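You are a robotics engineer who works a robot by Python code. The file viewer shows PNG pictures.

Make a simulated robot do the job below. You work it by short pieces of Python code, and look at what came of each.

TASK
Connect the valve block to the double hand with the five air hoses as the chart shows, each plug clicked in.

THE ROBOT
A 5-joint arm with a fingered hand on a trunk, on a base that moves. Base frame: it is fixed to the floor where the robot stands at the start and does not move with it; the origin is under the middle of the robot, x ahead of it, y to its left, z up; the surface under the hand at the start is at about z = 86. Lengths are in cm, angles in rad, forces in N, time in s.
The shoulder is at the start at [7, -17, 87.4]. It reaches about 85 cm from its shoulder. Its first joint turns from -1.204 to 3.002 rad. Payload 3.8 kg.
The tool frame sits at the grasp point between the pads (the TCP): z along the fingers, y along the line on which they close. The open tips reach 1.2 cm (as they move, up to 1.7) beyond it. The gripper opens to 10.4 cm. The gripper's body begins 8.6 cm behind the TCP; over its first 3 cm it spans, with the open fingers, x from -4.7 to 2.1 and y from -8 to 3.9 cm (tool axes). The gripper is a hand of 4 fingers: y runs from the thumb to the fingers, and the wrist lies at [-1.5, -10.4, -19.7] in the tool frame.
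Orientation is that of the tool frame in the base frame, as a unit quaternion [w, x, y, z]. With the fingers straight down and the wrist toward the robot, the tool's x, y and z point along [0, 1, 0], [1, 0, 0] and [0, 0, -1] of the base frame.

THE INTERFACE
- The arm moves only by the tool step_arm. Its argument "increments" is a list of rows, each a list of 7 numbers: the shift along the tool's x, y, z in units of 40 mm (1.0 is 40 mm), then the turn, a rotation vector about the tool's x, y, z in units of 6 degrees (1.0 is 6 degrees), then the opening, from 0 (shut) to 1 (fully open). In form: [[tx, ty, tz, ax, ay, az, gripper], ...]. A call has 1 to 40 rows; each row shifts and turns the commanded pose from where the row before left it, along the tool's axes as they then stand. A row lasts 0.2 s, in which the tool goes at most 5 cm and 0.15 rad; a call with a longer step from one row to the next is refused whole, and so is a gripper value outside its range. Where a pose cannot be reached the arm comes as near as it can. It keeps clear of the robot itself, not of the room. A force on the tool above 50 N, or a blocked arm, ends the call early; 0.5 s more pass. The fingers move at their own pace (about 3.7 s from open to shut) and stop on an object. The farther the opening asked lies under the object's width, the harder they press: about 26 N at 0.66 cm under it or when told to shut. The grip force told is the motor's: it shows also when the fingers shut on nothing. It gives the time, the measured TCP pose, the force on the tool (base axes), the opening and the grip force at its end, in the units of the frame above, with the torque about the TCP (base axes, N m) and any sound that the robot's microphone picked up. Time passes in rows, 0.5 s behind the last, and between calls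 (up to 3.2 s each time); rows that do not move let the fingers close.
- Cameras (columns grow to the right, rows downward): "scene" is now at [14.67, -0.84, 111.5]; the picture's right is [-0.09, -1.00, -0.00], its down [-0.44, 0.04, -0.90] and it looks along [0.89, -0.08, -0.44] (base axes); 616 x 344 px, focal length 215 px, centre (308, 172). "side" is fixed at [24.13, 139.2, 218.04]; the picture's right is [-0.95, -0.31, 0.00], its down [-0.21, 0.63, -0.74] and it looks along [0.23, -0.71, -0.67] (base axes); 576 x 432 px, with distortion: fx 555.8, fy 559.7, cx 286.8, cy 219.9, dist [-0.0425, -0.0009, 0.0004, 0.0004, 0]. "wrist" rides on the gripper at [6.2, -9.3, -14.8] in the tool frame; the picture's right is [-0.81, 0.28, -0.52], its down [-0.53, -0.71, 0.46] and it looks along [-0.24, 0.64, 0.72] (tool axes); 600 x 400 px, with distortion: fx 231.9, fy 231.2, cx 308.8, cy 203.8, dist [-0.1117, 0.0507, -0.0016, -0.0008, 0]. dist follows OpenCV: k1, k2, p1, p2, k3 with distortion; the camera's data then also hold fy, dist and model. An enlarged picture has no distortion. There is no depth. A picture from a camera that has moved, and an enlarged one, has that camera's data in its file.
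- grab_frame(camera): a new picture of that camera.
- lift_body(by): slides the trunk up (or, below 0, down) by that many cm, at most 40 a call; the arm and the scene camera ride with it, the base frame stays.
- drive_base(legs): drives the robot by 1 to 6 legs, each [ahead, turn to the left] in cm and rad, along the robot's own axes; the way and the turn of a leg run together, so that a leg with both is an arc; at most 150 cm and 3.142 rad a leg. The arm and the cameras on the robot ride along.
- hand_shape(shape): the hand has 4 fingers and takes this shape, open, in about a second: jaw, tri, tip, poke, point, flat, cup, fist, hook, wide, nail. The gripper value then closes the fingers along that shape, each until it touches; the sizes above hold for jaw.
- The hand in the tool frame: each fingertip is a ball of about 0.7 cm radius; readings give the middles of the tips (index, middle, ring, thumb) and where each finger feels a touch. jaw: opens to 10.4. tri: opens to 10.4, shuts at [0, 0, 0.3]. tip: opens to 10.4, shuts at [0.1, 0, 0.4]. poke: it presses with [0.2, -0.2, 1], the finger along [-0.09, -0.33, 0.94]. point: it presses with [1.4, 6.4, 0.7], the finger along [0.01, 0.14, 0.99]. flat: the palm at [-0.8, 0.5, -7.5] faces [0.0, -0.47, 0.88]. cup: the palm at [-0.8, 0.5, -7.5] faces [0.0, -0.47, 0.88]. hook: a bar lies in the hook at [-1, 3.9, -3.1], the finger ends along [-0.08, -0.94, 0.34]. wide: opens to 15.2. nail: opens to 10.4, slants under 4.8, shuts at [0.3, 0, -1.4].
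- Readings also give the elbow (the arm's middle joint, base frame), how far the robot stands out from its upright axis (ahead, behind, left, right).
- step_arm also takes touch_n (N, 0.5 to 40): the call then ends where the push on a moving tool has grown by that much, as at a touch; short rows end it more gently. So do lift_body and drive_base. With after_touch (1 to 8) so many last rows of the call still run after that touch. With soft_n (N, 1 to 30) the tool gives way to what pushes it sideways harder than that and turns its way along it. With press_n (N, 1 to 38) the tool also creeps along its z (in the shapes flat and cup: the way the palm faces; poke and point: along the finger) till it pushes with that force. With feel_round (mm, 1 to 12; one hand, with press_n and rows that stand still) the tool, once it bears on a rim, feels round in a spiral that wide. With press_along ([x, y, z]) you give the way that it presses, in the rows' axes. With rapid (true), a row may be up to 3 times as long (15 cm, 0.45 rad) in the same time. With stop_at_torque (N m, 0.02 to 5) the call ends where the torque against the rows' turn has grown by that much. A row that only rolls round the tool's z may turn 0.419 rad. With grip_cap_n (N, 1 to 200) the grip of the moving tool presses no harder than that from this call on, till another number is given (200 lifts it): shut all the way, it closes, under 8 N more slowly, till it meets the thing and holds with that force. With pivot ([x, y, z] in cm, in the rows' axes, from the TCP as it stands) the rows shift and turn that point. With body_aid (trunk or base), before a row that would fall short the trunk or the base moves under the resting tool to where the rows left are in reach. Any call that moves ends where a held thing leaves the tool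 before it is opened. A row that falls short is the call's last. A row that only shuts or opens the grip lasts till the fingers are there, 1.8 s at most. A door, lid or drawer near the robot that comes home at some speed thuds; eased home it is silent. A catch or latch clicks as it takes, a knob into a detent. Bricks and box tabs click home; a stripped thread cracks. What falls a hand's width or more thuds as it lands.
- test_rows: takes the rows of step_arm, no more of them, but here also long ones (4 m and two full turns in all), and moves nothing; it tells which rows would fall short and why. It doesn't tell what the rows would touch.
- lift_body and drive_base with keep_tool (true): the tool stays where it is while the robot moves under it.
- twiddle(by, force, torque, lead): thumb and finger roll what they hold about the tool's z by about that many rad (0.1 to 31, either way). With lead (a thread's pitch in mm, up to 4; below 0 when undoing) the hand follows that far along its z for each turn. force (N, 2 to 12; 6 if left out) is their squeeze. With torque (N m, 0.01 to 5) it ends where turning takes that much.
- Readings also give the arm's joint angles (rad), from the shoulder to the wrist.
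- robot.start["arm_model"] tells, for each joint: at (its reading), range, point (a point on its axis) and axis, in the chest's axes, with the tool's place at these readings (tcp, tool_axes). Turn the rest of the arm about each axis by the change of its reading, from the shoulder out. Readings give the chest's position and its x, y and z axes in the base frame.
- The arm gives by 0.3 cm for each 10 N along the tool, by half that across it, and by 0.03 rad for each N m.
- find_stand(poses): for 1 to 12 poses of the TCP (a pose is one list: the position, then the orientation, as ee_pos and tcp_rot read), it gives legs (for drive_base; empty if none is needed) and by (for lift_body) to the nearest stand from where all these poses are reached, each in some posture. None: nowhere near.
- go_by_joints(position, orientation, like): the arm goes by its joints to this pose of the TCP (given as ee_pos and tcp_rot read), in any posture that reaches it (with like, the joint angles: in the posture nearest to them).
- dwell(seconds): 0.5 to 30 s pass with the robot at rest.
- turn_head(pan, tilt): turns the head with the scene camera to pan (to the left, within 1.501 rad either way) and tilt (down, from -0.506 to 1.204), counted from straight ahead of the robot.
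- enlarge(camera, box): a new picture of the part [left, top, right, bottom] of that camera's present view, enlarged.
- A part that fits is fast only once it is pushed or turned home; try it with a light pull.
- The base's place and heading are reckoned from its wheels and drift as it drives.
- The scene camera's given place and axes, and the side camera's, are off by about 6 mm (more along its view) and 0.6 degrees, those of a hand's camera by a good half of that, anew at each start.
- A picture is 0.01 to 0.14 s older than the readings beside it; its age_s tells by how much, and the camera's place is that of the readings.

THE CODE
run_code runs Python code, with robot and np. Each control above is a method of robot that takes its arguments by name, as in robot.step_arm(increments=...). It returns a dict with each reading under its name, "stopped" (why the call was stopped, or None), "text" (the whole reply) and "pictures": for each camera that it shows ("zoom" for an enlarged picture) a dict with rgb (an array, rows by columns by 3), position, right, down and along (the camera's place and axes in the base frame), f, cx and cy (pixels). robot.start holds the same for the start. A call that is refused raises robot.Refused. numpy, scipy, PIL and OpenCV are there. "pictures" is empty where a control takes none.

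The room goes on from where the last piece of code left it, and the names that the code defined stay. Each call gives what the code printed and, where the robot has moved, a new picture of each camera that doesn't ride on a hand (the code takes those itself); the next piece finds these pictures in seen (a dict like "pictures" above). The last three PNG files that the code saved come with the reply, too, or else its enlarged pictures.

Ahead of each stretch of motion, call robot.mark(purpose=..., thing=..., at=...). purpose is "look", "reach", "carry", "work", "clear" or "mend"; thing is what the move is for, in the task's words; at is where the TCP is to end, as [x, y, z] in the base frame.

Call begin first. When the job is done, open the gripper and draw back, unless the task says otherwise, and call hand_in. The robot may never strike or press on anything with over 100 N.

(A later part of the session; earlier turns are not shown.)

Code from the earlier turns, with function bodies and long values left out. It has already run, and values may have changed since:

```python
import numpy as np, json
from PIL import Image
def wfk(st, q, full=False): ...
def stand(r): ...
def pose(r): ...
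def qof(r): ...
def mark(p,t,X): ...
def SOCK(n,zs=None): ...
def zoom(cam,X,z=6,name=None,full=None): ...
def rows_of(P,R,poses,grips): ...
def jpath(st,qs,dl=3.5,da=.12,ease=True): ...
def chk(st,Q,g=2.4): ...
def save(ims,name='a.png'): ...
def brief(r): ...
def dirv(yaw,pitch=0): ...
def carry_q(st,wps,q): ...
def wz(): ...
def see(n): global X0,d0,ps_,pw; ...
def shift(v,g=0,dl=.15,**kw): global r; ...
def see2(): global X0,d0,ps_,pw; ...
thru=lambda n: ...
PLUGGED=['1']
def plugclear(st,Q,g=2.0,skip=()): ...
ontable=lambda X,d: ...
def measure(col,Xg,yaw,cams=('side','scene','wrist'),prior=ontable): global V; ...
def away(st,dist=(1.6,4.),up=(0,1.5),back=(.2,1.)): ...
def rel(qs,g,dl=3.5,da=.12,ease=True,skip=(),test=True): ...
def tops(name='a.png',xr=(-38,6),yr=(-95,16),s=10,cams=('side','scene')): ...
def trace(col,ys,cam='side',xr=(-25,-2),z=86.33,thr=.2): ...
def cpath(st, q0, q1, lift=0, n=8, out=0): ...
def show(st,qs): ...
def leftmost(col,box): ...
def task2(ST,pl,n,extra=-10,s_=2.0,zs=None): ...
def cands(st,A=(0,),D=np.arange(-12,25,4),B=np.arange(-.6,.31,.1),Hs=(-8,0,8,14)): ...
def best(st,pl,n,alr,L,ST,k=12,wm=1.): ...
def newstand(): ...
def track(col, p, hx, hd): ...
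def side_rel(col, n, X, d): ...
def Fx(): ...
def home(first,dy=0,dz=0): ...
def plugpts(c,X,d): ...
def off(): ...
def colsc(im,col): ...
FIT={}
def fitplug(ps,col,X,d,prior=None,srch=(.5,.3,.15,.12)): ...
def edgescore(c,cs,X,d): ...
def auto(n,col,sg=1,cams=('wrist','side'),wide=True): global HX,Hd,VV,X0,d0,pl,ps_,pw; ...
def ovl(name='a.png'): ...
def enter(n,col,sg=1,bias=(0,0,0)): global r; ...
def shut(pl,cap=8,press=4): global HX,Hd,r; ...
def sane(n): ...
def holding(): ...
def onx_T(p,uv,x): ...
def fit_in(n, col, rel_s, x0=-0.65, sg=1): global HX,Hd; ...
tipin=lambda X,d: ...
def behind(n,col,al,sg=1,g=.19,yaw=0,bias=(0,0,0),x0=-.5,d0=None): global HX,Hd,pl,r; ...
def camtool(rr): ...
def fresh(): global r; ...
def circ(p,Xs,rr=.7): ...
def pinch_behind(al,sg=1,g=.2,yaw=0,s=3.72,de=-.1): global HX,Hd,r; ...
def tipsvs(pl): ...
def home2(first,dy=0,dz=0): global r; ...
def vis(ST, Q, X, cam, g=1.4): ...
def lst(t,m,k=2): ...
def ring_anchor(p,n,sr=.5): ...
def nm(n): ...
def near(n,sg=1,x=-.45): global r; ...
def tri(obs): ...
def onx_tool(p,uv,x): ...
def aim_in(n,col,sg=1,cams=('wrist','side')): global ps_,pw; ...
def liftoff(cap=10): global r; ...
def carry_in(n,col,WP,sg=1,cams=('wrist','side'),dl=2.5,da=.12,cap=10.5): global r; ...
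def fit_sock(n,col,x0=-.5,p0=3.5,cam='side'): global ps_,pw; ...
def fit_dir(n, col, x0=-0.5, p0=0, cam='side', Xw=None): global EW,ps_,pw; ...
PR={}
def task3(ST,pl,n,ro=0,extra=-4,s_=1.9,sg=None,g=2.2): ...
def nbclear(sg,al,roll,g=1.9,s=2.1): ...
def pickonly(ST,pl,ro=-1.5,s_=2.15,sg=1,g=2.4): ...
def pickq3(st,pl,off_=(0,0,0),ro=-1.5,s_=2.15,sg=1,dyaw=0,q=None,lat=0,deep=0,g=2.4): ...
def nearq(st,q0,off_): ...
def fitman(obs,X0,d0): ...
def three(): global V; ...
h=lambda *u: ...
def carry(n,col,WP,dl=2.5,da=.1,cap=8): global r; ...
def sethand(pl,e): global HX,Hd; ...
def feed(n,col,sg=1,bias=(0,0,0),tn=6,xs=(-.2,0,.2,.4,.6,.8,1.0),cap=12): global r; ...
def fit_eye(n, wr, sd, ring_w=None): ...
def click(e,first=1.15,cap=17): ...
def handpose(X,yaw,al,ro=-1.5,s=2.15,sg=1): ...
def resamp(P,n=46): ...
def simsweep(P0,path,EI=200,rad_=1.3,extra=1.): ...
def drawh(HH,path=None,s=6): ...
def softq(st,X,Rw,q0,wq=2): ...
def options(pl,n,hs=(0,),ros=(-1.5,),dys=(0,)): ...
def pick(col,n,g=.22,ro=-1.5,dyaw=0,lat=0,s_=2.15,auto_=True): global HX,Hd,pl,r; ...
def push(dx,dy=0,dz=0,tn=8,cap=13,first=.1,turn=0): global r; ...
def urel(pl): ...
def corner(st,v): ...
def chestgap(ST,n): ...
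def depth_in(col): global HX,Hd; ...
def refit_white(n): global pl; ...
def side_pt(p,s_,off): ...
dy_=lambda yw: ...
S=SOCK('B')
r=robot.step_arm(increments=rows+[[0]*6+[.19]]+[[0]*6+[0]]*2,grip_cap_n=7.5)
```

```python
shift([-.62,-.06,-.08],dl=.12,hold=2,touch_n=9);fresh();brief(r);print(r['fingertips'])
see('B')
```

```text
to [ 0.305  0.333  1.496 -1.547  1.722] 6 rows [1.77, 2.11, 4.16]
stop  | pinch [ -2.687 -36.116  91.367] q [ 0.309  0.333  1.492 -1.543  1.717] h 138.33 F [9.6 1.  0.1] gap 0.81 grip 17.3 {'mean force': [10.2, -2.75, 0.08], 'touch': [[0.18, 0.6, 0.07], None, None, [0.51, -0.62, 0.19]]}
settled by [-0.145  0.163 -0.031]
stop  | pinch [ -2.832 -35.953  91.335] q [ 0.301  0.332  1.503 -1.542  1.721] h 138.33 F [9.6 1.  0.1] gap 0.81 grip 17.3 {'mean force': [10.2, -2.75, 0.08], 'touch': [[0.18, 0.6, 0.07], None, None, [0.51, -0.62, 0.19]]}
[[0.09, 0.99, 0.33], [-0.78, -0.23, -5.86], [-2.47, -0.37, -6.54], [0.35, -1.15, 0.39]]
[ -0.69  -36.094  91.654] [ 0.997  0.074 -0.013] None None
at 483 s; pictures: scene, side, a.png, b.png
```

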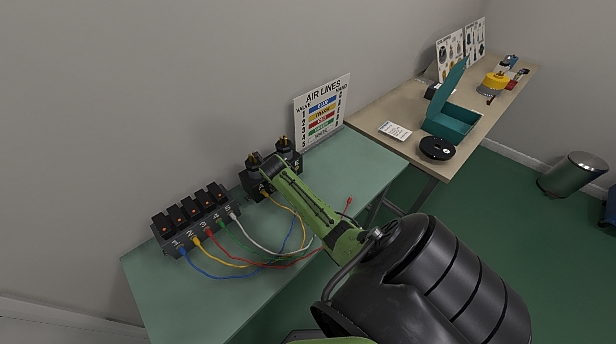

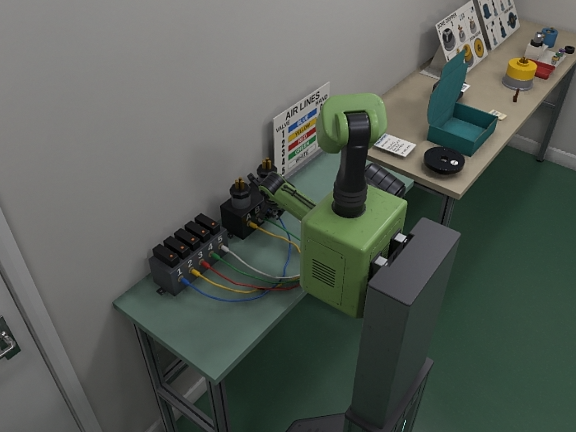

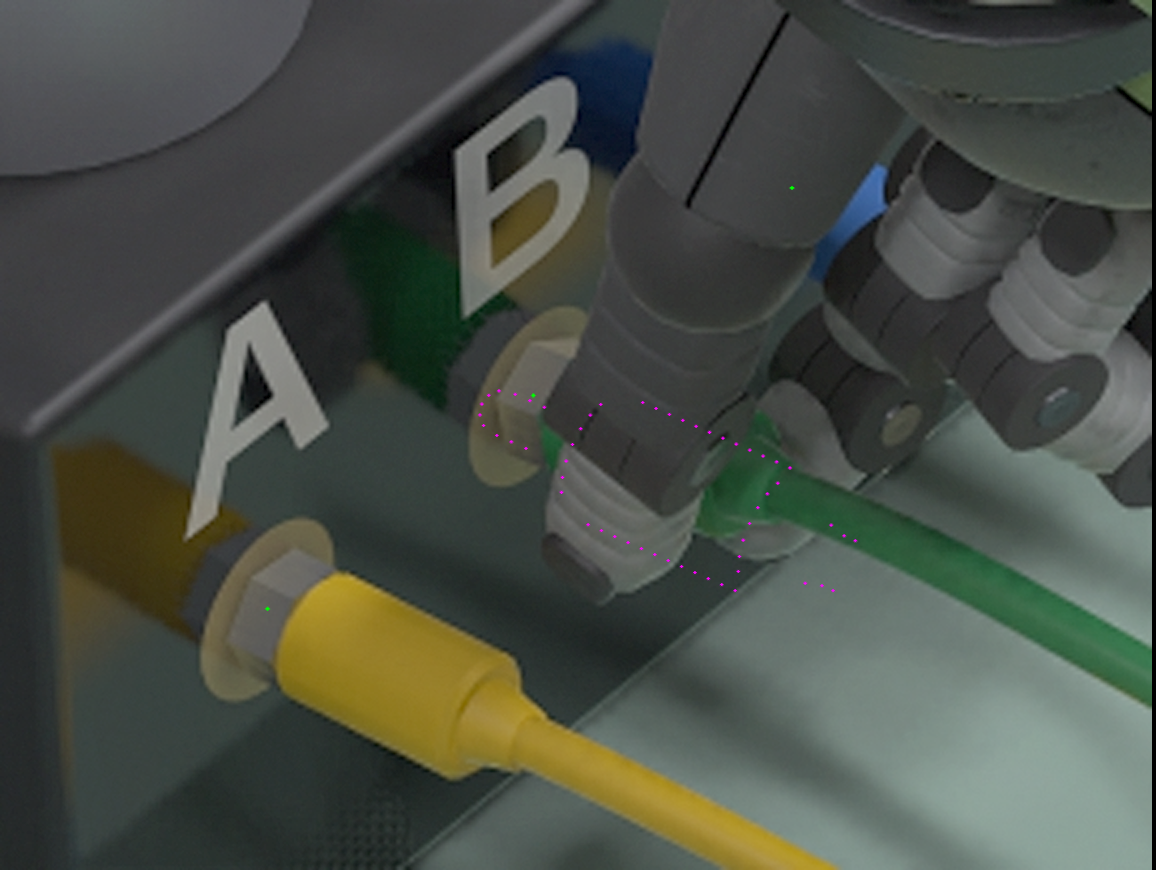

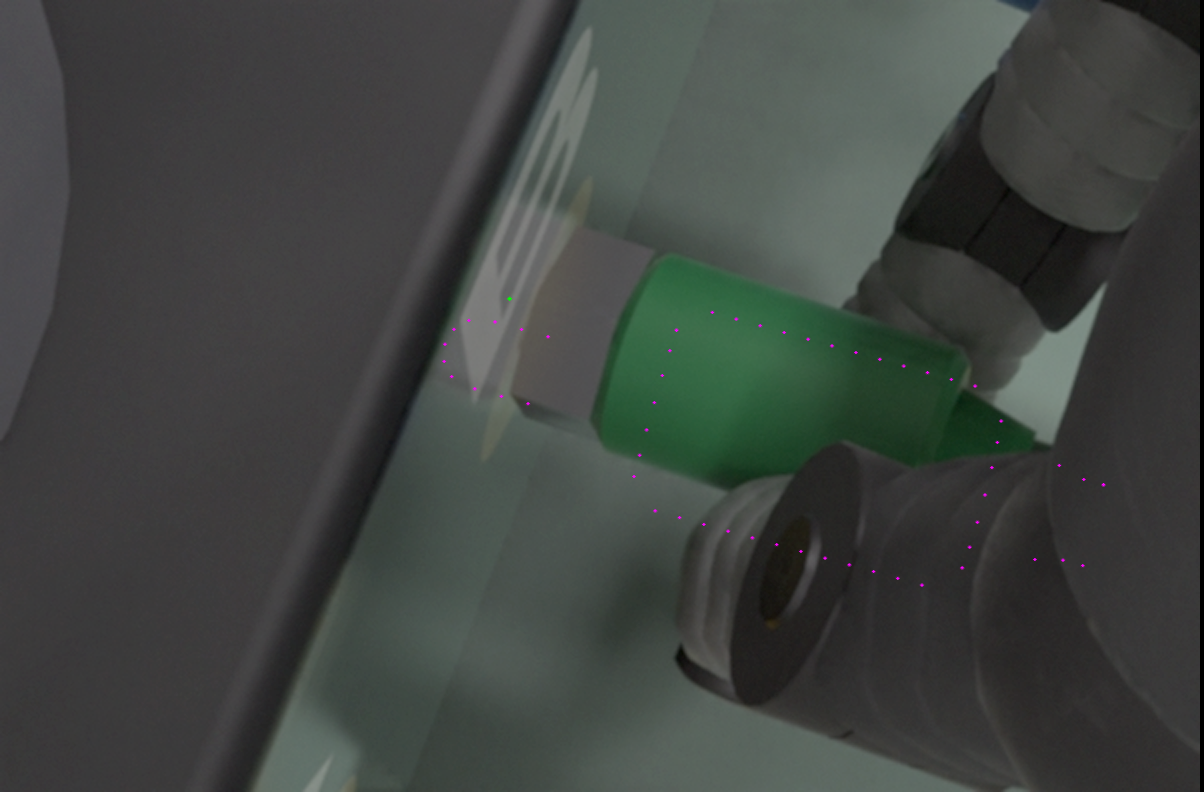

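```python
PLUGGED.append('B')
mark('clear','green air hose plug in port B',pose(r)[0]+[-1.5,-1,3])
r=robot.step_arm(increments=[[0]*6+[.19]]);fresh();brief(r)
p_=PR['red'];PR['red']=measure('red',p_[0],-67,cams=('scene',));print(FIT['n']);Image.open('a.png').save('r.png')
options(PR['red'],'E',hs=(0,2,3,4,6))
tops('t.png',xr=(-36,4),yr=(-70,5),s=14,cams=('scene',))
pw=zoom('wrist',S+[-1,0,0],5.5);ps_=zoom('side',S+[-1.5,0,0],12);save([ps_['rgb'],pw['rgb']],'b.png')
```

```text
settled by [-0.009  0.042  0.063]
stop  | pinch [ -2.609 -36.139  91.42 ] q [ 0.316  0.333  1.482 -1.536  1.718] h 138.37 F [ 0.4 -0.2  0.1] gap 2.03 grip 0.0 {'mean force': [-0.3, -0.57, -1.58]}
plug [-23.858 -57.986  86.78 ] yaw -70.0 pitch 0.0 inliers [36] of [37]
[36]
0 -1.5 0 [False] al [22.6] roll [8.] [[ 0.09  0.59  1.34 -1.88  2.77]] [[ 0.32  0.53  1.28 -1.26  1.68]] {'D': 0.95}
2 -1.5 0 [ True] al [20.7] roll [9.] [[ 0.11  0.57  1.25 -1.82  2.75]] [[ 0.35  0.51  1.19 -1.22  1.65]] {'D': 0.99}
3 -1.5 0 [ True] al [19.7] roll [9.5] [[ 0.13  0.56  1.2  -1.79  2.74]] [[ 0.36  0.5   1.14 -1.2   1.63]] {'D': 1.02}
4 -1.5 0 [ True] al [18.7] roll [10.1] [[ 0.15  0.55  1.14 -1.76  2.72]] [[ 0.38  0.49  1.09 -1.18  1.62]] {'D': 1.04}
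6 -1.5 0 [ True] al [16.6] roll [11.3] [[ 0.19  0.53  1.03 -1.69  2.69]] [[ 0.43  0.47  0.96 -1.13  1.58]] {'D': 1.09}
at 486 s; pictures: scene, side, r.png, t.png, b.png
```

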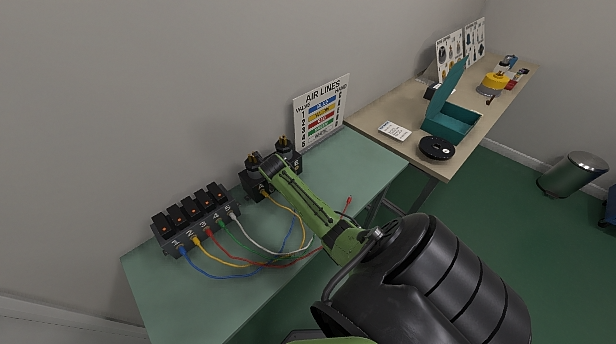

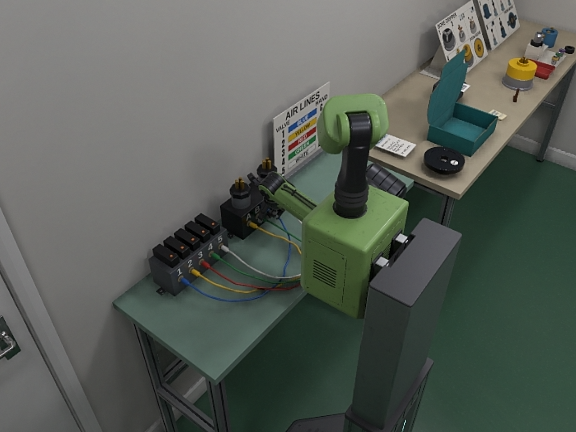

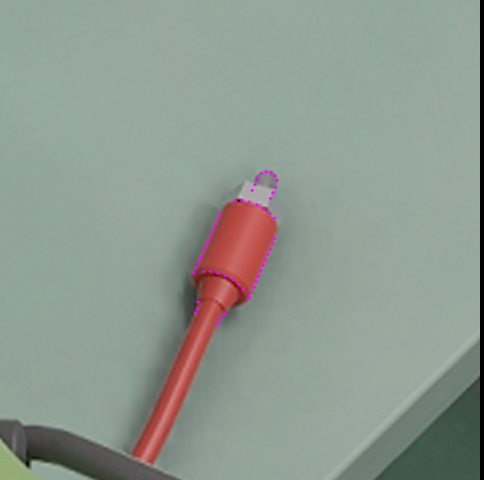

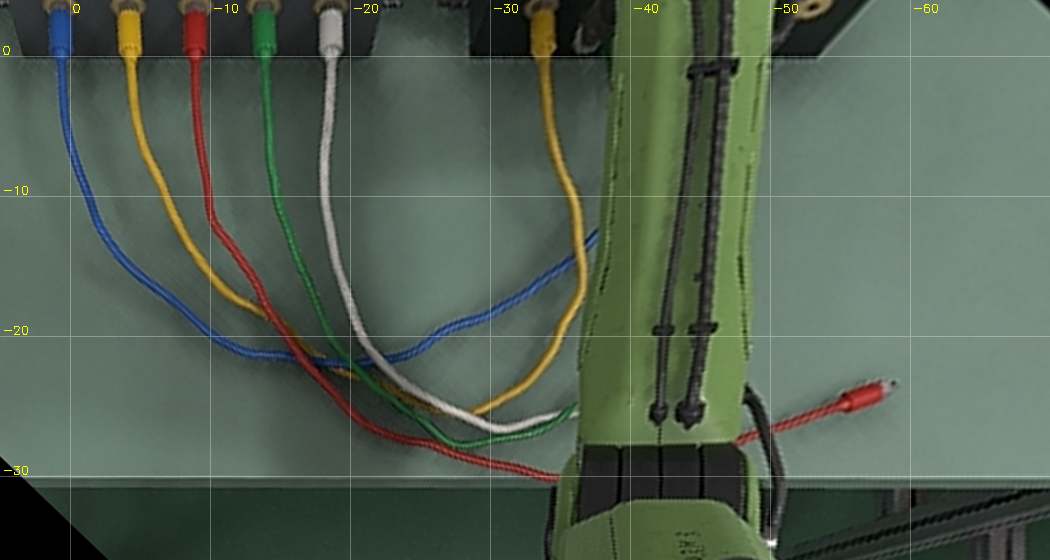

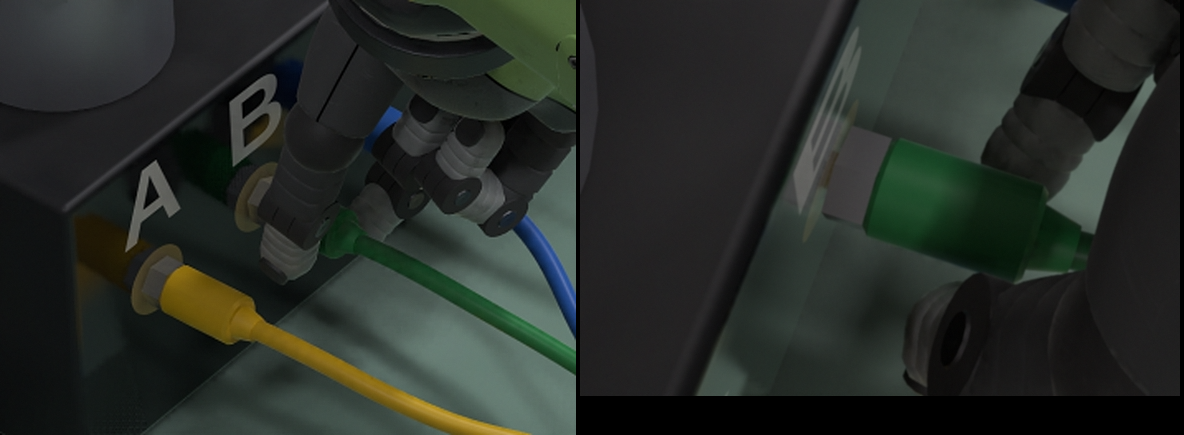

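```python
sethand((S-.15*dirv(0,0),dirv(0,0)),np.array([.14,.0,0]));see('B')
def depth_side(n,col,k=24):
    p=zoom('side',SOCK(n)+[-1.5,0,0],k);ring_anchor(p,n) if False else None
    f=fitplug([p],col,SOCK(n),dirv(0,1),prior=lambda X_,d_:np.r_[2*thru(n)(X_,d_),d_[1]/.05],srch=(.35,.2,.12));return p,f
ims=[]
for n,col in(('1','blue'),('2','yellow'),('3','red'),('4','green'),('A','yellow')):
    p,f=depth_side(n,col);ims.append(p['rgb'][60:380,100:420])
ims.append(zoom('side',SOCK('5')+[-1.5,0,0],24)['rgb'][60:380,100:420])
Image.fromarray(np.vstack([np.hstack(ims[:3]),np.hstack(ims[3:])])).save('c.png')
```

```text
in hand: hex front [2.398 0.229 0.812] dir [ 0.946 -0.019  0.324] alpha 18.9 beta -1.1 ahead of pinch 2.32 axis off [ 0.105  0.274 -0.29 ]
[ -0.29  -36.5    91.618] [1. 0. 0.] None None
plug [-0.147 -0.001 91.618] yaw -0.0 pitch 0.1 inliers [35] of [37]
plug [-0.234 -4.506 91.634] yaw -0.2 pitch -3.3 inliers [36] of [37]
plug [-0.142 -8.993 91.608] yaw -0.4 pitch 2.9 inliers [36] of [37]
plug [ -0.183 -13.499  91.62 ] yaw 0.0 pitch -0.8 inliers [36] of [37]
plug [ -0.163 -31.997  91.623] yaw -0.0 pitch -2.5 inliers [35] of [37]
at 486 s; pictures: a.png, b.png, c.png
```

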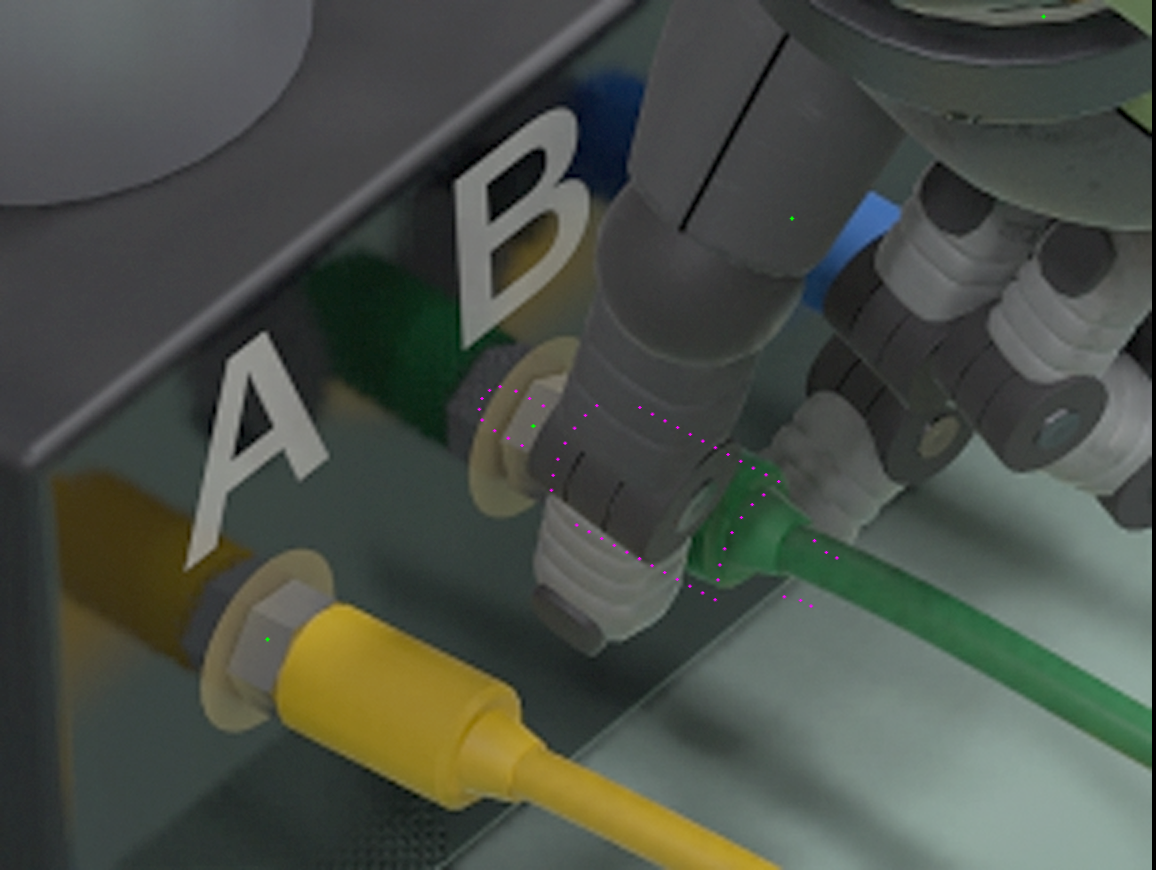

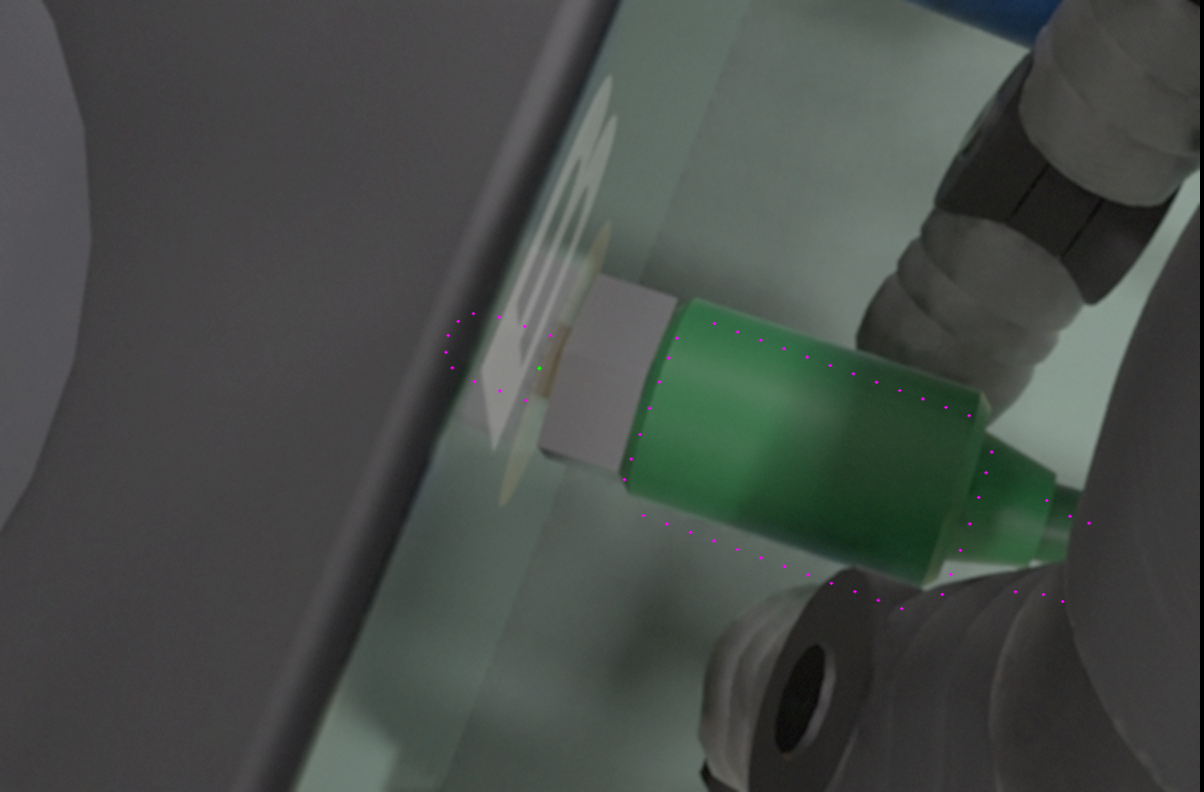

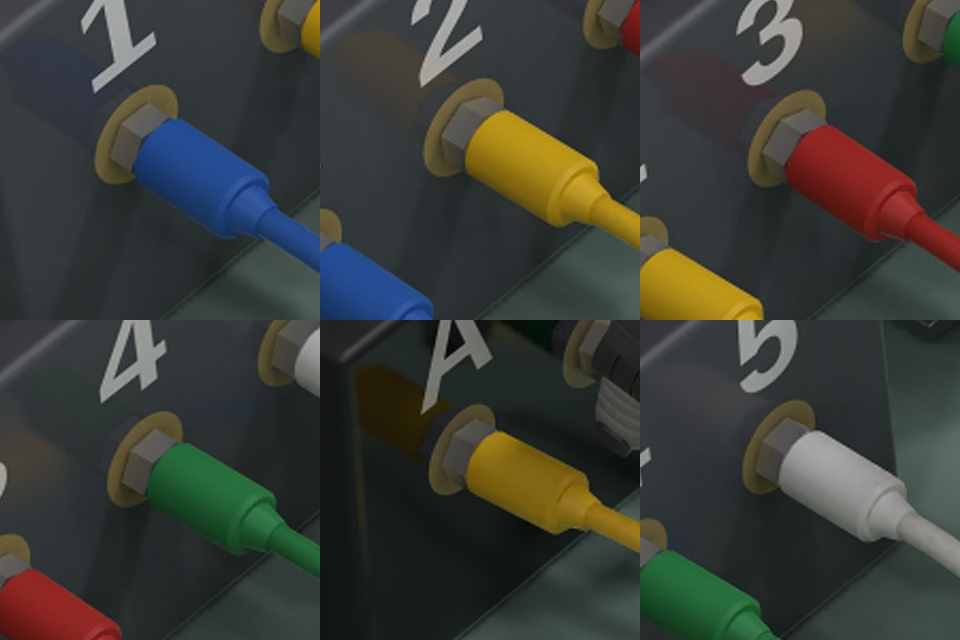

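```python
st=stand(r);qa=away(st,dist=(1.2,2.2),up=(0,0),back=(.3,.7))
mark('clear','green air hose plug in port B',wfk(st,qa[-1])[0]+[0,0,4])
r=robot.step_arm(increments=rel(qa,.19,dl=.8,ease=False),touch_n=4);brief(r);assert not r['stopped']
r=robot.lift_body(by=4);fresh();brief(r);st=stand(r);pl=PR['red'];S=SOCK('E')
qh=nearq(st,task3(st[None],pl,'E',-1.5,s_=2.05,sg=1)['Q'][0],[0,0,2.0])
rows=rel(cpath(st,qof(r),qh,2.5,7,1.5),.23)
mark('reach','red air hose plug',wfk(st,qh)[0]-[0,0,2])
r=robot.step_arm(increments=rows);fresh();brief(r)
pl=measure('red',pl[0],-70,cams=('wrist',));Image.open('a.png').save('r.png')
ims=[]
for n,col in(('A','yellow'),('B','green'),('C','blue')):
    p,f=depth_side(n,col);ims.append(p['rgb'][60:380,100:420])
ims.append(zoom('side',SOCK('D')+[-1.5,-2,0],16)['rgb'][60:380,100:420])
Image.fromarray(np.hstack(ims)).save('c.png')
tops('t.png',xr=(-36,4),yr=(-70,5),s=14,cams=('scene',))
```

```text
3 rows; clear [2.18, 2.51, 5.09] {'A': 1.71, 'C': 0.64, 'B': 0.19} every row is in reach
stop  | pinch [ -4.077 -36.895  93.474] q [ 0.284  0.361  1.587 -1.618  1.723] h 138.37 F [ 0.4 -0.2 -0.2] gap 2.01 grip 0.0 {}
settled by [0.239 0.111 0.073]
stop  | pinch [ -3.985 -36.762  97.397] q [ 0.291  0.357  1.577 -1.615  1.722] h 142.32 F [-0.8  0.1 -0.6] gap 2.01 grip 0.1 {}
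13 rows; clear [2.06, 4.52, 8.6] {} every row is in reach
settled by [ 0.043  0.149 -0.186]
stop  | pinch [-24.666 -56.115  88.839] q [ 0.121  0.573  1.234 -1.832  2.722] h 142.32 F [ 0.3 -0.5  0.8] gap 2.37 grip 0.1 {}
plug [-24.176 -57.676  86.78 ] yaw -70.0 pitch 0.0 inliers [21] of [21]
plug [ -0.17  -32.     91.627] yaw -0.1 pitch -2.9 inliers [35] of [37]
plug [ -0.263 -36.5    91.636] yaw -0.1 pitch -4.0 inliers [36] of [37]
plug [ -0.063 -40.997  91.588] yaw -0.2 pitch 2.6 inliers [36] of [37]
at 492 s; pictures: scene, side, r.png, c.png, t.png
```

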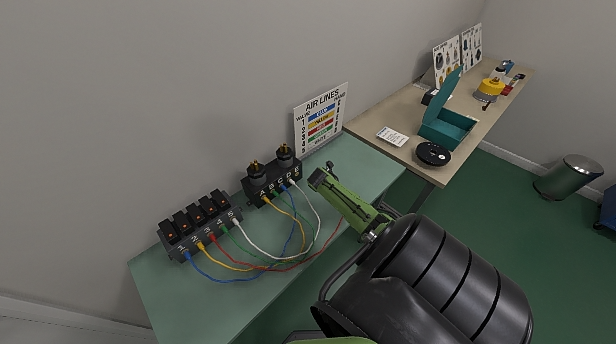

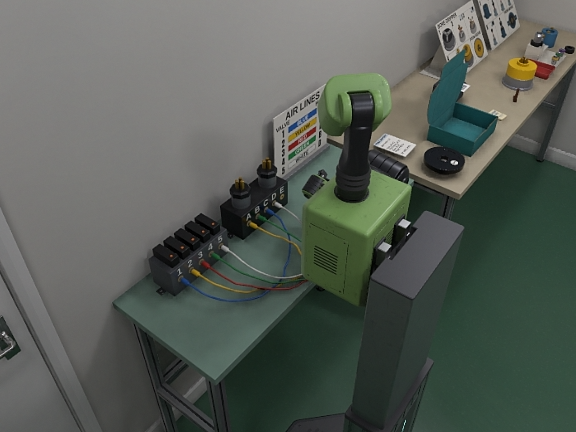

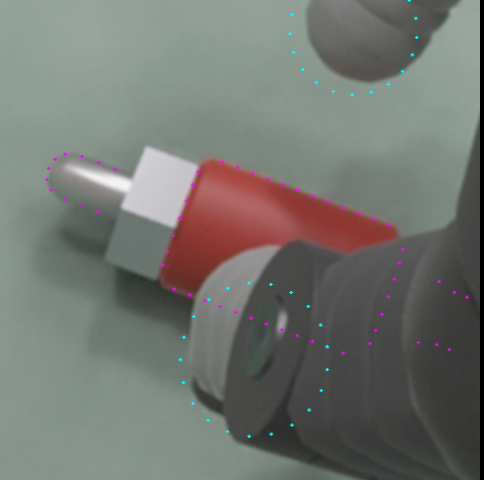

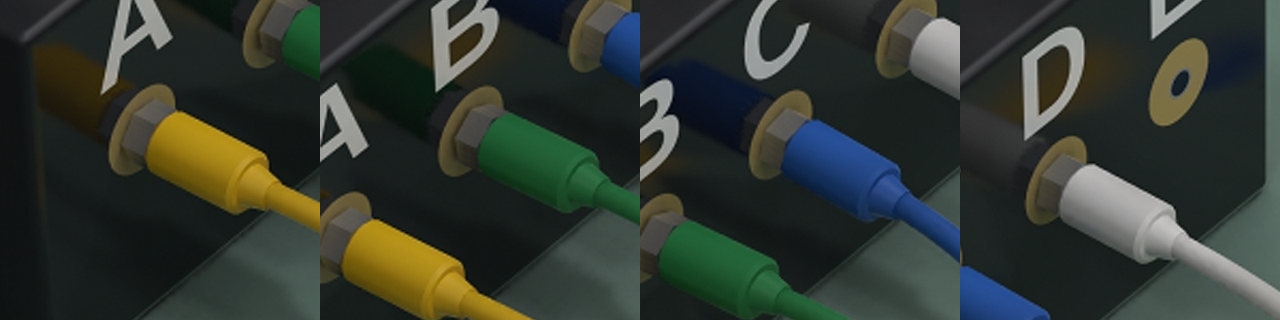

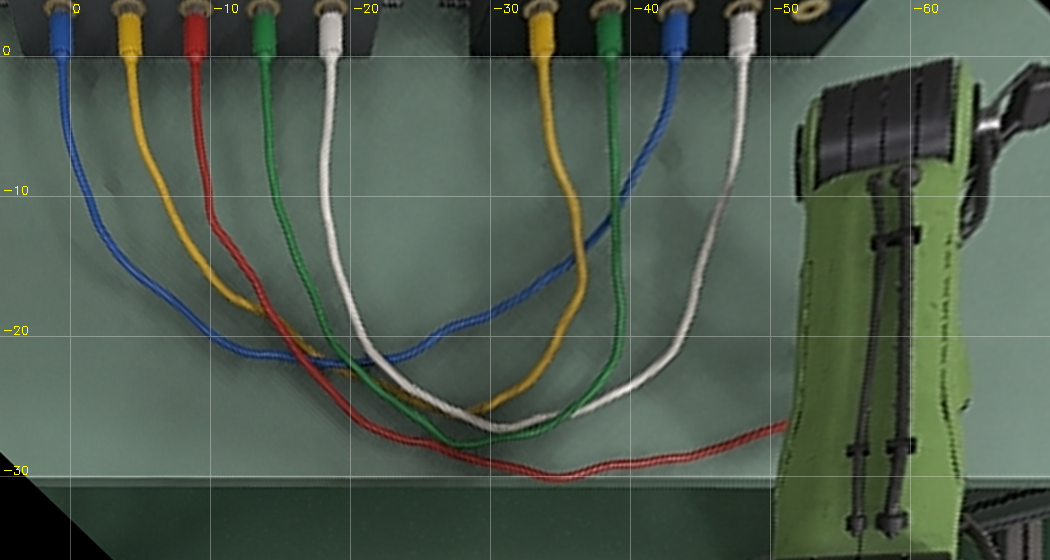

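```python
qg=pickq3(st,pl,s_=2.05);P,R=wfk(st,qg);HX=R.T@(pl[0]-P);Hd=R.T@pl[1]
WP=[((-24.3,-57.2,89.5),-70,5),((-24.6,-56.3,95),-69,14),((-24,-54.7,101),-65,22),((-20.5,-53.5,104.5),-56,25),((-13,-52.5,103.5),-40,21),((-6,-51.3,98),-18,11),((-2.8,-50.3,93.7),-4,3),(S+[-2.3,0,.1],0)]
qs=carry_q(st,WP,qg);Q=jpath(st,[qg]+qs,2.2,.08);print(len(Q),chk(st,Q[3:],1.5),plugclear(st,Q,1.2),Q.min(0),Q.max(0))
P,R=wfk(st,qof(r));print(robot.test_rows(increments=rows_of(P,R,[wfk(st,q) for q in [qg]+list(Q)],[0]*(len(Q)+1)))['text'][:300])
```

```text
pick [-24.878 -55.749  86.779] [ 0.129  0.55   1.167 -1.768  2.733] c=0.000 alpha=19 [0.03, 2.47, 8.22] {}
   ((-24.3, -57.2, 89.5), -70, 5) [ 0.04   0.574  1.36  -1.825  2.822] c=0.000 roll 4 [2.52, 4.82, 10.17]
   ((-24.6, -56.3, 95), -69, 14) [-0.116  0.642  1.684 -1.884  2.978] c=0.000 roll 9 [7.57, 8.87, 14.02]
   ((-24, -54.7, 101), -65, 22) [-0.19   0.724  1.931 -1.967  2.99 ] c=0.777 roll 11 [13.48, 14.25, 19.18]
   ((-20.5, -53.5, 104.5), -56, 25) [-0.239  0.789  2.059 -1.857  2.99 ] c=0.104 roll 16 [16.67, 16.78, 21.47]
   ((-13, -52.5, 103.5), -40, 21) [-0.1    0.731  1.915 -1.658  2.663] c=0.000 roll 15 [14.32, 15.19, 20.97]
   ((-6, -51.3, 98), -18, 11) [ 0.103  0.609  1.585 -1.423  2.122] c=0.000 roll 11 [6.99, 8.52, 13.15]
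   ((-2.8, -50.3, 93.7), -4, 3) [ 0.24   0.537  1.325 -1.272  1.768] c=0.000 roll 9 [4.11, 4.67, 7.81]
   (array([ -2.3  , -50.   ,  91.718]), 0) [ 0.284  0.514  1.22  -1.217  1.662] c=0.000 roll 8 [3.65, 3.96, 6.13]
26 [3.65, 3.96, 6.13] {'D': 1.84} [-0.236  0.514  1.205 -1.961  1.662] [ 0.284  0.786  2.052 -1.217  2.99 ]
every row is in reach
fingertips at the last pose, as now bent (base frame): [[68.3, -7.1, 91.3], [66.5, -4.8, 96.1], [64.9, -3.9, 96.5], [69.6, -3.5, 92.0]]
at 492 s; pictures: scene, side
```

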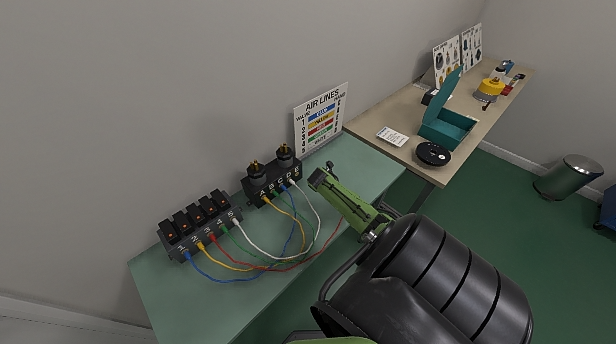

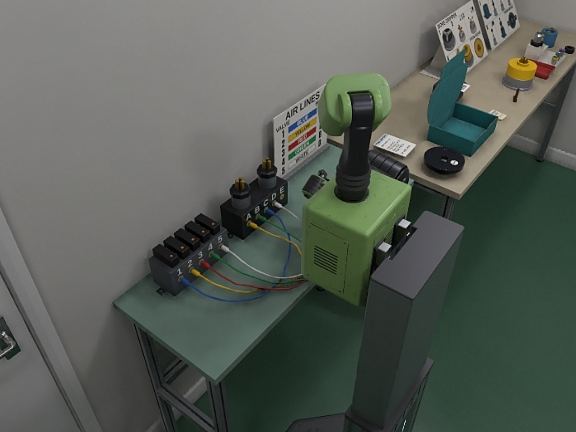

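```python
WP=[((-24.2,-57.2,89.5),-69,5),((-24,-56.3,95),-64,14),((-22.8,-54.7,100.3),-57,21),((-19.5,-53.5,103.5),-49,24),((-13,-52.5,102.7),-37,20),((-6,-51.3,97.7),-18,11),((-2.8,-50.3,93.7),-4,3),(S+[-2.3,0,.1],0)]
qs=carry_q(st,WP,qg);Q=jpath(st,[qg]+qs,2.2,.08);print(len(Q),chk(st,Q[3:],1.5),plugclear(st,Q,1.2),Q.min(0),Q.max(0))
print(robot.test_rows(increments=rows_of(P,R,[wfk(st,q) for q in [qg]+list(Q)],[0]*(len(Q)+1)))['text'][:60])
```

```text
((-24.2, -57.2, 89.5), -69, 5) [ 0.032  0.576  1.37  -1.816  2.813] c=0.000 roll 4 [2.52, 4.81, 10.16]
   ((-24, -56.3, 95), -64, 14) [-0.15   0.658  1.713 -1.828  2.931] c=0.000 roll 10 [7.56, 8.85, 14.01]
   ((-22.8, -54.7, 100.3), -57, 21) [-0.275  0.756  1.961 -1.805  2.99 ] c=0.017 roll 14 [12.57, 13.1, 18.0]
   ((-19.5, -53.5, 103.5), -49, 24) [-0.29   0.813  2.044 -1.727  2.949] c=0.000 roll 16 [15.57, 15.67, 20.35]
   ((-13, -52.5, 102.7), -37, 20) [-0.11   0.731  1.899 -1.627  2.617] c=0.000 roll 14 [14.27, 15.23, 20.42]
   ((-6, -51.3, 97.7), -18, 11) [ 0.102  0.607  1.577 -1.413  2.123] c=0.000 roll 11 [6.94, 8.4, 12.99]
   ((-2.8, -50.3, 93.7), -4, 3) [ 0.24   0.537  1.325 -1.272  1.768] c=0.000 roll 9 [4.11, 4.67, 7.81]
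   (array([ -2.3  , -50.   ,  91.718]), 0) [ 0.284  0.514  1.22  -1.217  1.662] c=0.000 roll 8 [3.65, 3.96, 6.13]
24 [3.65, 3.96, 6.13] {'D': 1.84} [-0.287  0.514  1.205 -1.828  1.662] [ 0.284  0.81   2.039 -1.217  2.987]
every row is in reach
fingertips at the last pose, as now be
at 492 s; pictures: scene, side
```

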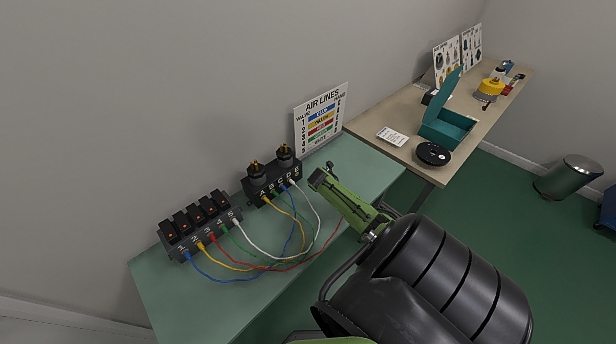

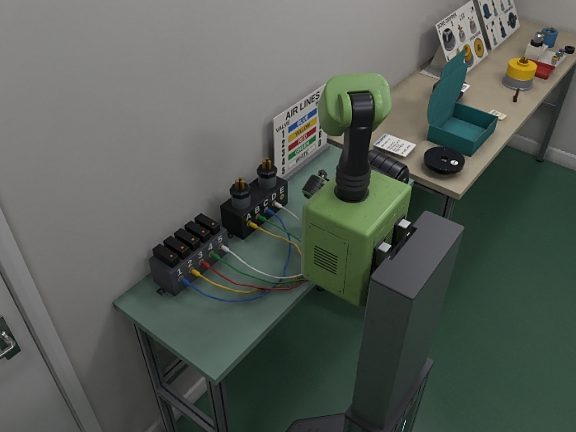

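```python
WP=[((-24.2,-57.4,89.5),-69,4),((-24,-57,94.5),-65,11),((-22.8,-56,99),-59,16),((-19.5,-55,101.7),-51,18),((-13,-53.5,101),-38,16),((-6,-51.6,97),-18,9),((-2.8,-50.3,93.5),-4,3),(S+[-2.3,0,.1],0)]
qs=carry_q(st,WP,qg);assert np.max(qs,0)[4]<2.95
ok=pick('red','E',g=.23,s_=2.05,auto_=False);print('picked',ok)
if ok:
    de=depth_in('red')
    if de<.03 and r['finger_gap']>.9:carry_in('E','red',WP,sg=-1,dl=2.2,da=.08,cap=8)
else:see2()
```

```text
((-24.2, -57.4, 89.5), -69, 4) [ 0.051  0.577  1.345 -1.827  2.789] c=0.000 roll 3 [2.58, 4.94, 10.33]
   ((-24, -57, 94.5), -65, 11) [-0.081  0.645  1.628 -1.879  2.863] c=0.000 roll 6 [7.25, 8.93, 14.13]
   ((-22.8, -56, 99), -59, 16) [-0.166  0.714  1.836 -1.89   2.883] c=0.000 roll 9 [11.51, 12.64, 17.68]
   ((-19.5, -55, 101.7), -51, 18) [-0.161  0.748  1.912 -1.837  2.803] c=0.000 roll 11 [14.1, 14.97, 19.95]
   ((-13, -53.5, 101), -38, 16) [-0.051  0.7    1.809 -1.66   2.547] c=0.000 roll 12 [13.43, 14.45, 19.3]
   ((-6, -51.6, 97), -18, 9) [ 0.126  0.598  1.537 -1.423  2.09 ] c=0.000 roll 10 [6.89, 8.08, 12.05]
   ((-2.8, -50.3, 93.5), -4, 3) [ 0.241  0.536  1.318 -1.266  1.768] c=0.000 roll 9 [4.11, 4.67, 7.7]
   (array([ -2.3  , -50.   ,  91.718]), 0) [ 0.284  0.514  1.22  -1.217  1.662] c=0.000 roll 8 [3.65, 3.96, 6.13]
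  pick [-24.878 -55.749  86.779] [ 0.13   0.55   1.164 -1.767  2.732] c=0.000 alpha=19 [0.03, 2.47, 8.23] {}
  pick [-24.878 -55.749  87.079] [ 0.125  0.553  1.18  -1.777  2.736] c=0.000 alpha=19 [0.33, 2.77, 8.49] {}
4 rows; clear [0.33, 2.77, 8.49] {} 
settled by [0.097 0.152 0.055]
stop  | pinch [-24.894 -55.711  87.098] q [ 0.123  0.553  1.188 -1.785  2.739] h 142.32 F [ 0.5  0.5 -0.9] gap 2.37 grip 0.0 {}
stop  | pinch [-25.081 -55.97   86.963] q [ 0.127  0.555  1.169 -1.773  2.735] h 142.29 F [-0.7 -0.1  3.7] gap 2.4 grip 0.0 {'mean force': [0.01, -0.12, 0.58], 'touch': [[-0.52, 1.86, 1.09], None, None, None]}
stop  | pinch [-25.052 -55.959  86.943] q [ 0.127  0.553  1.168 -1.773  2.735] h 142.29 F [ 0.5 -0.2  4.6] gap 1.09 grip 7.5 {'mean force': [-0.02, -0.15, 2.8], 'touch': [[-0.14, 0.94, 0.74], None, None, [0.0, -0.77, 0.44]]}
[[0.07, 1.22, 0.37], [-0.92, -0.31, -5.48], [-2.5, -0.62, -6.35], [0.01, -1.38, 0.27]]
stop  | pinch [-25.024 -55.927  87.522] q [ 0.127  0.56   1.189 -1.799  2.728] h 142.29 F [ 0.8  0.3 -0.3] gap 1.09 grip 3.6 {'touch': [[0.09, 0.7, 0.54], None, None, [0.05, -0.76, 0.38]]}
[[0.07, 1.22, 0.37], [-0.76, -0.24, -5.46], [-2.45, -0.68, -6.2], [0.08, -1.41, 0.25]]
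settled by [ 0.197 -0.073 -0.069]
picked True
plug [-24.223 -57.944  87.583] yaw -71.7 pitch -0.1 inliers [23] of [24]
in hand: hex front [2.063 0.092 0.898] dir [0.943 0.028 0.331] alpha 19.3 beta 1.6 ahead of pinch 2.04 axis off [ 0.043  0.035 -0.125]
delta -0.13
   ((-24.2, -57.4, 89.5), -69, 4) [ 0.03   0.581  1.367 -1.809  2.781] c=0.000 roll 4 [2.44, 4.79, 10.17]
   ((-24, -57, 94.5), -65, 11) [-0.102  0.651  1.645 -1.854  2.858] c=0.000 roll 7 [7.12, 8.76, 13.96]
   ((-22.8, -56, 99), -59, 16) [-0.188  0.722  1.849 -1.861  2.882] c=0.000 roll 9 [11.39, 12.47, 17.49]
   ((-19.5, -55, 101.7), -51, 18) [-0.183  0.758  1.922 -1.808  2.802] c=0.000 roll 11 [13.99, 14.81, 19.76]
   ((-13, -53.5, 101), -38, 16) [-0.069  0.707  1.817 -1.633  2.542] c=0.000 roll 12 [13.32, 14.29, 19.38]
   ((-6, -51.6, 97), -18, 9) [ 0.112  0.601  1.545 -1.4    2.078] c=0.000 roll 10 [6.87, 8.06, 12.16]
   ((-2.8, -50.3, 93.5), -4, 3) [ 0.227  0.538  1.327 -1.244  1.753] c=0.000 roll 8 [4.13, 4.68, 7.91]
   (array([ -2.3  , -50.   ,  91.718]), 0) [ 0.27   0.516  1.231 -1.196  1.646] c=0.000 roll 8 [3.59, 3.88, 6.21]
23 rows; clear [1.05, 3.47, 6.21] {'D': 1.67} 
settled by [-0.172  0.007  0.124]
stop  | pinch [ -4.708 -49.802  91.358] q [ 0.262  0.517  1.241 -1.21   1.644] h 142.29 F [0.9 0.2 0. ] gap 1.1 grip 3.4 {'touch': [[0.12, 0.71, 0.47], None, None, [-0.04, -0.72, 0.42]]}
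[[0.07, 1.22, 0.37], [-0.85, -0.34, -5.39], [-2.45, -0.68, -6.2], [0.08, -1.41, 0.25]]
anchor wrist [0.287 0.055 0.042]
plug [ -2.389 -49.906  91.713] yaw -4.7 pitch 0.6 inliers [23] of [24]
plug [ -2.344 -50.042  91.4  ] yaw -4.0 pitch 2.9 inliers [24, 11] of [24, 11]
in hand: hex front [2.071 0.35  0.976] dir [0.96  0.089 0.264] alpha 15.3 beta 5.1 ahead of pinch 2.09 axis off [-0.036  0.163  0.075]
tip [-1.348 -0.112 -0.168]
to [ 0.311  0.511  1.193 -1.21   1.546] 3 rows [3.04, 3.12, 5.74]
settled by [-0.035  0.008 -0.143]
stop  | pinch [ -3.774 -49.892  91.712] q [ 0.318  0.507  1.177 -1.198  1.551] h 142.29 F [-0.6  0.1  0. ] gap 0.95 grip 3.5 {'touch': [[0.11, 0.8, 0.5], None, None, [-0.01, -0.71, 0.4]]}
anchor wrist [0.259 0.087 0.003]
plug [ -1.494 -49.856  92.065] yaw -1.6 pitch 0.6 inliers [23] of [24]
plug [ -1.459 -50.048  91.632] yaw -1.1 pitch 2.4 inliers [24, 9] of [24, 11]
in hand: hex front [2.036 0.41  0.961] dir [0.968 0.091 0.234] alpha 13.6 beta 5.2 ahead of pinch 2.05 axis off [-0.053  0.222  0.131]
tip [-0.46  -0.068  0.055]
settled by [-0.11   0.023 -0.051]
stop stopped in row 9: the force on the tool changed by as much as was asked; the commanded pose now lies on the row's line, as far along as the tool got | pinch [ -2.778 -49.934  91.626] q [ 0.386  0.497  1.096 -1.209  1.479] h 142.25 F [-3.  -1.1 -0.2] gap 1.01 grip 11.9 {'touch': [[0.04, 0.74, 0.46], None, None, [-0.07, -0.75, 0.4]]}
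at 507 s; pictures: scene, side, a.png, b.png, c.png
```

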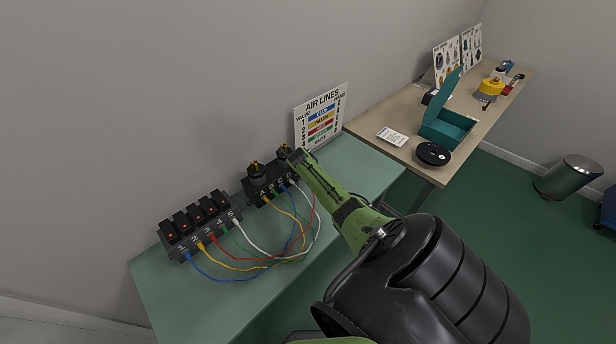

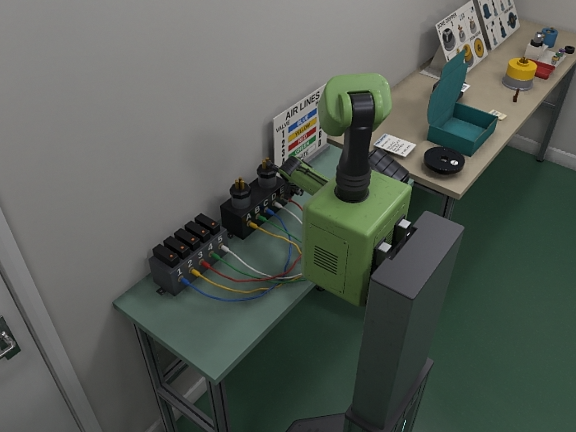

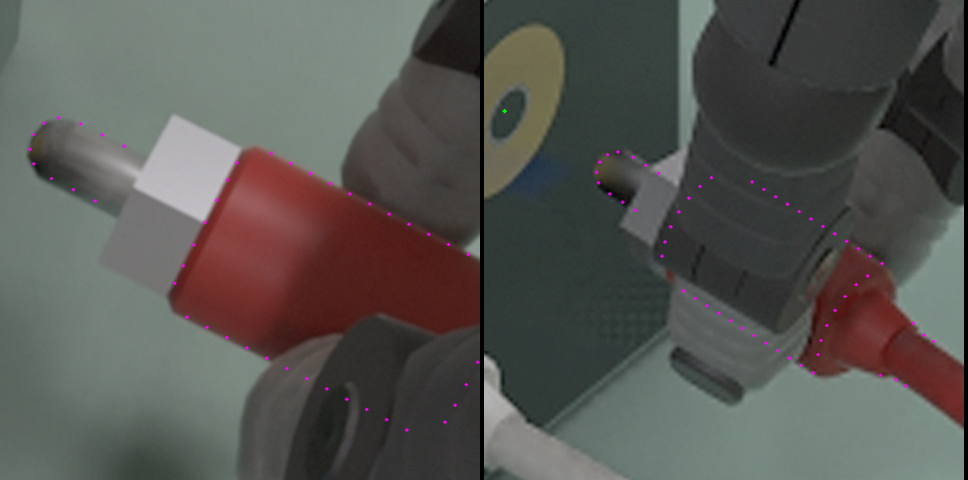

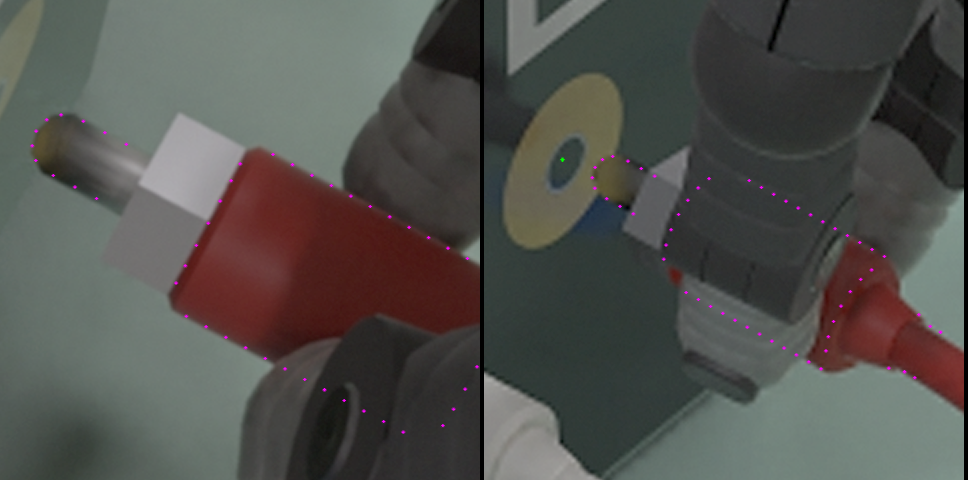

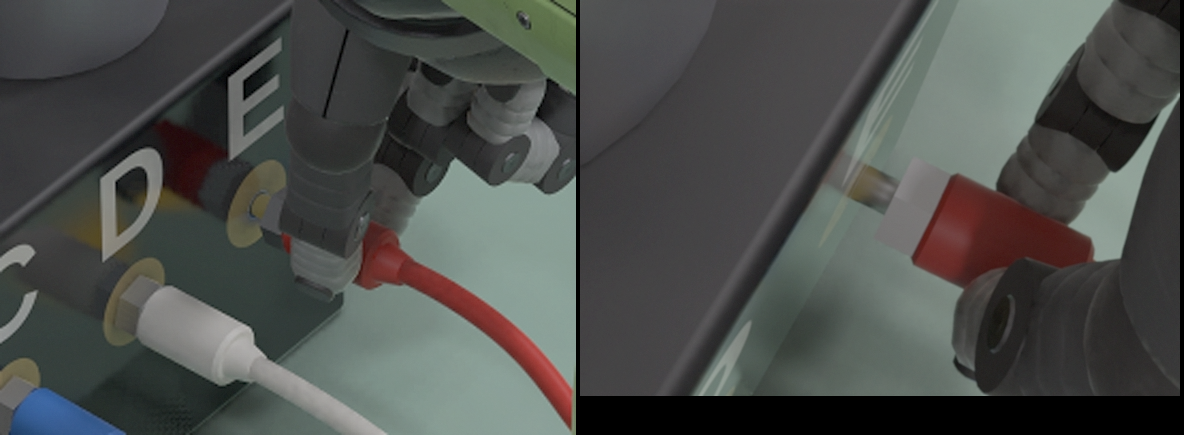

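```python
pl=fit_dir('E','red',-.65,0);u=urel(pl);e=pl[0]-2.1*pl[1]-S;print(e,r['fingertips']);Image.open('f.png').save('e.png')
if FIT['n'][0]>6 and np.linalg.norm(e[1:])<.22:
    mark('work','red air hose plug into port E',pose(r)[0]+[.5,0,0])
    push(.5,-e[1],-e[2]+.03,tn=7.5,cap=13,first=0)
    pl=fit_dir('E','red',-.53,0);u=urel(pl);e=pl[0]-2.1*pl[1]-S;print(e)
```

```text
weak ring wrist 0.02790597
anchor kept [0.259 0.087 0.003]
plug [ -0.588 -49.904  91.618] yaw 3.3 pitch -0.0 inliers [22] of [23]
plug [ -0.653 -50.043  91.604] yaw 3.8 pitch 1.2 inliers [13] of [14]
rear off axis [-4.494 -0.298 -0.093] hand offset [ 0.192 -0.028  0.049]
s 1.92 beta 1.4 u 0.15
[-2.748 -0.182 -0.057] [[0.11, 1.23, 0.41], [-0.81, -0.21, -5.79], [-2.59, -0.51, -6.54], [-0.01, -1.23, 0.19]]
to [ 0.406  0.491  1.075 -1.205  1.472] 6 rows [1.42, 1.44, 4.11]
settled by [-0.14   0.341 -0.04 ]
stop  | pinch [ -2.62  -49.6    91.739] q [ 0.389  0.487  1.103 -1.224  1.483] h 142.41 F [-7.3 -1.4  0.2] gap 0.84 grip 13.0 {'touch': [[0.13, 0.83, 0.53], None, None, [-0.12, -0.65, 0.33]]}
[[0.11, 1.23, 0.4], [-0.81, -0.21, -5.79], [-2.59, -0.51, -6.54], [0.0, -1.12, 0.24]]
anchor wrist [ 0.185  0.401 -0.17 ]
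anchor kept [0.259 0.087 0.003]
plug [ -0.445 -49.787  91.618] yaw -0.7 pitch -0.0 inliers [23] of [23]
plug [ -0.532 -49.988  91.627] yaw -1.2 pitch -1.2 inliers [10] of [13]
rear off axis [-4.381  0.09   0.089] hand offset [ 0.171 -0.089  0.074]
s 1.93 beta 6.4 u 0.14
[-2.631  0.055  0.053]
at 508 s; pictures: scene, side, e.png, f.png
```

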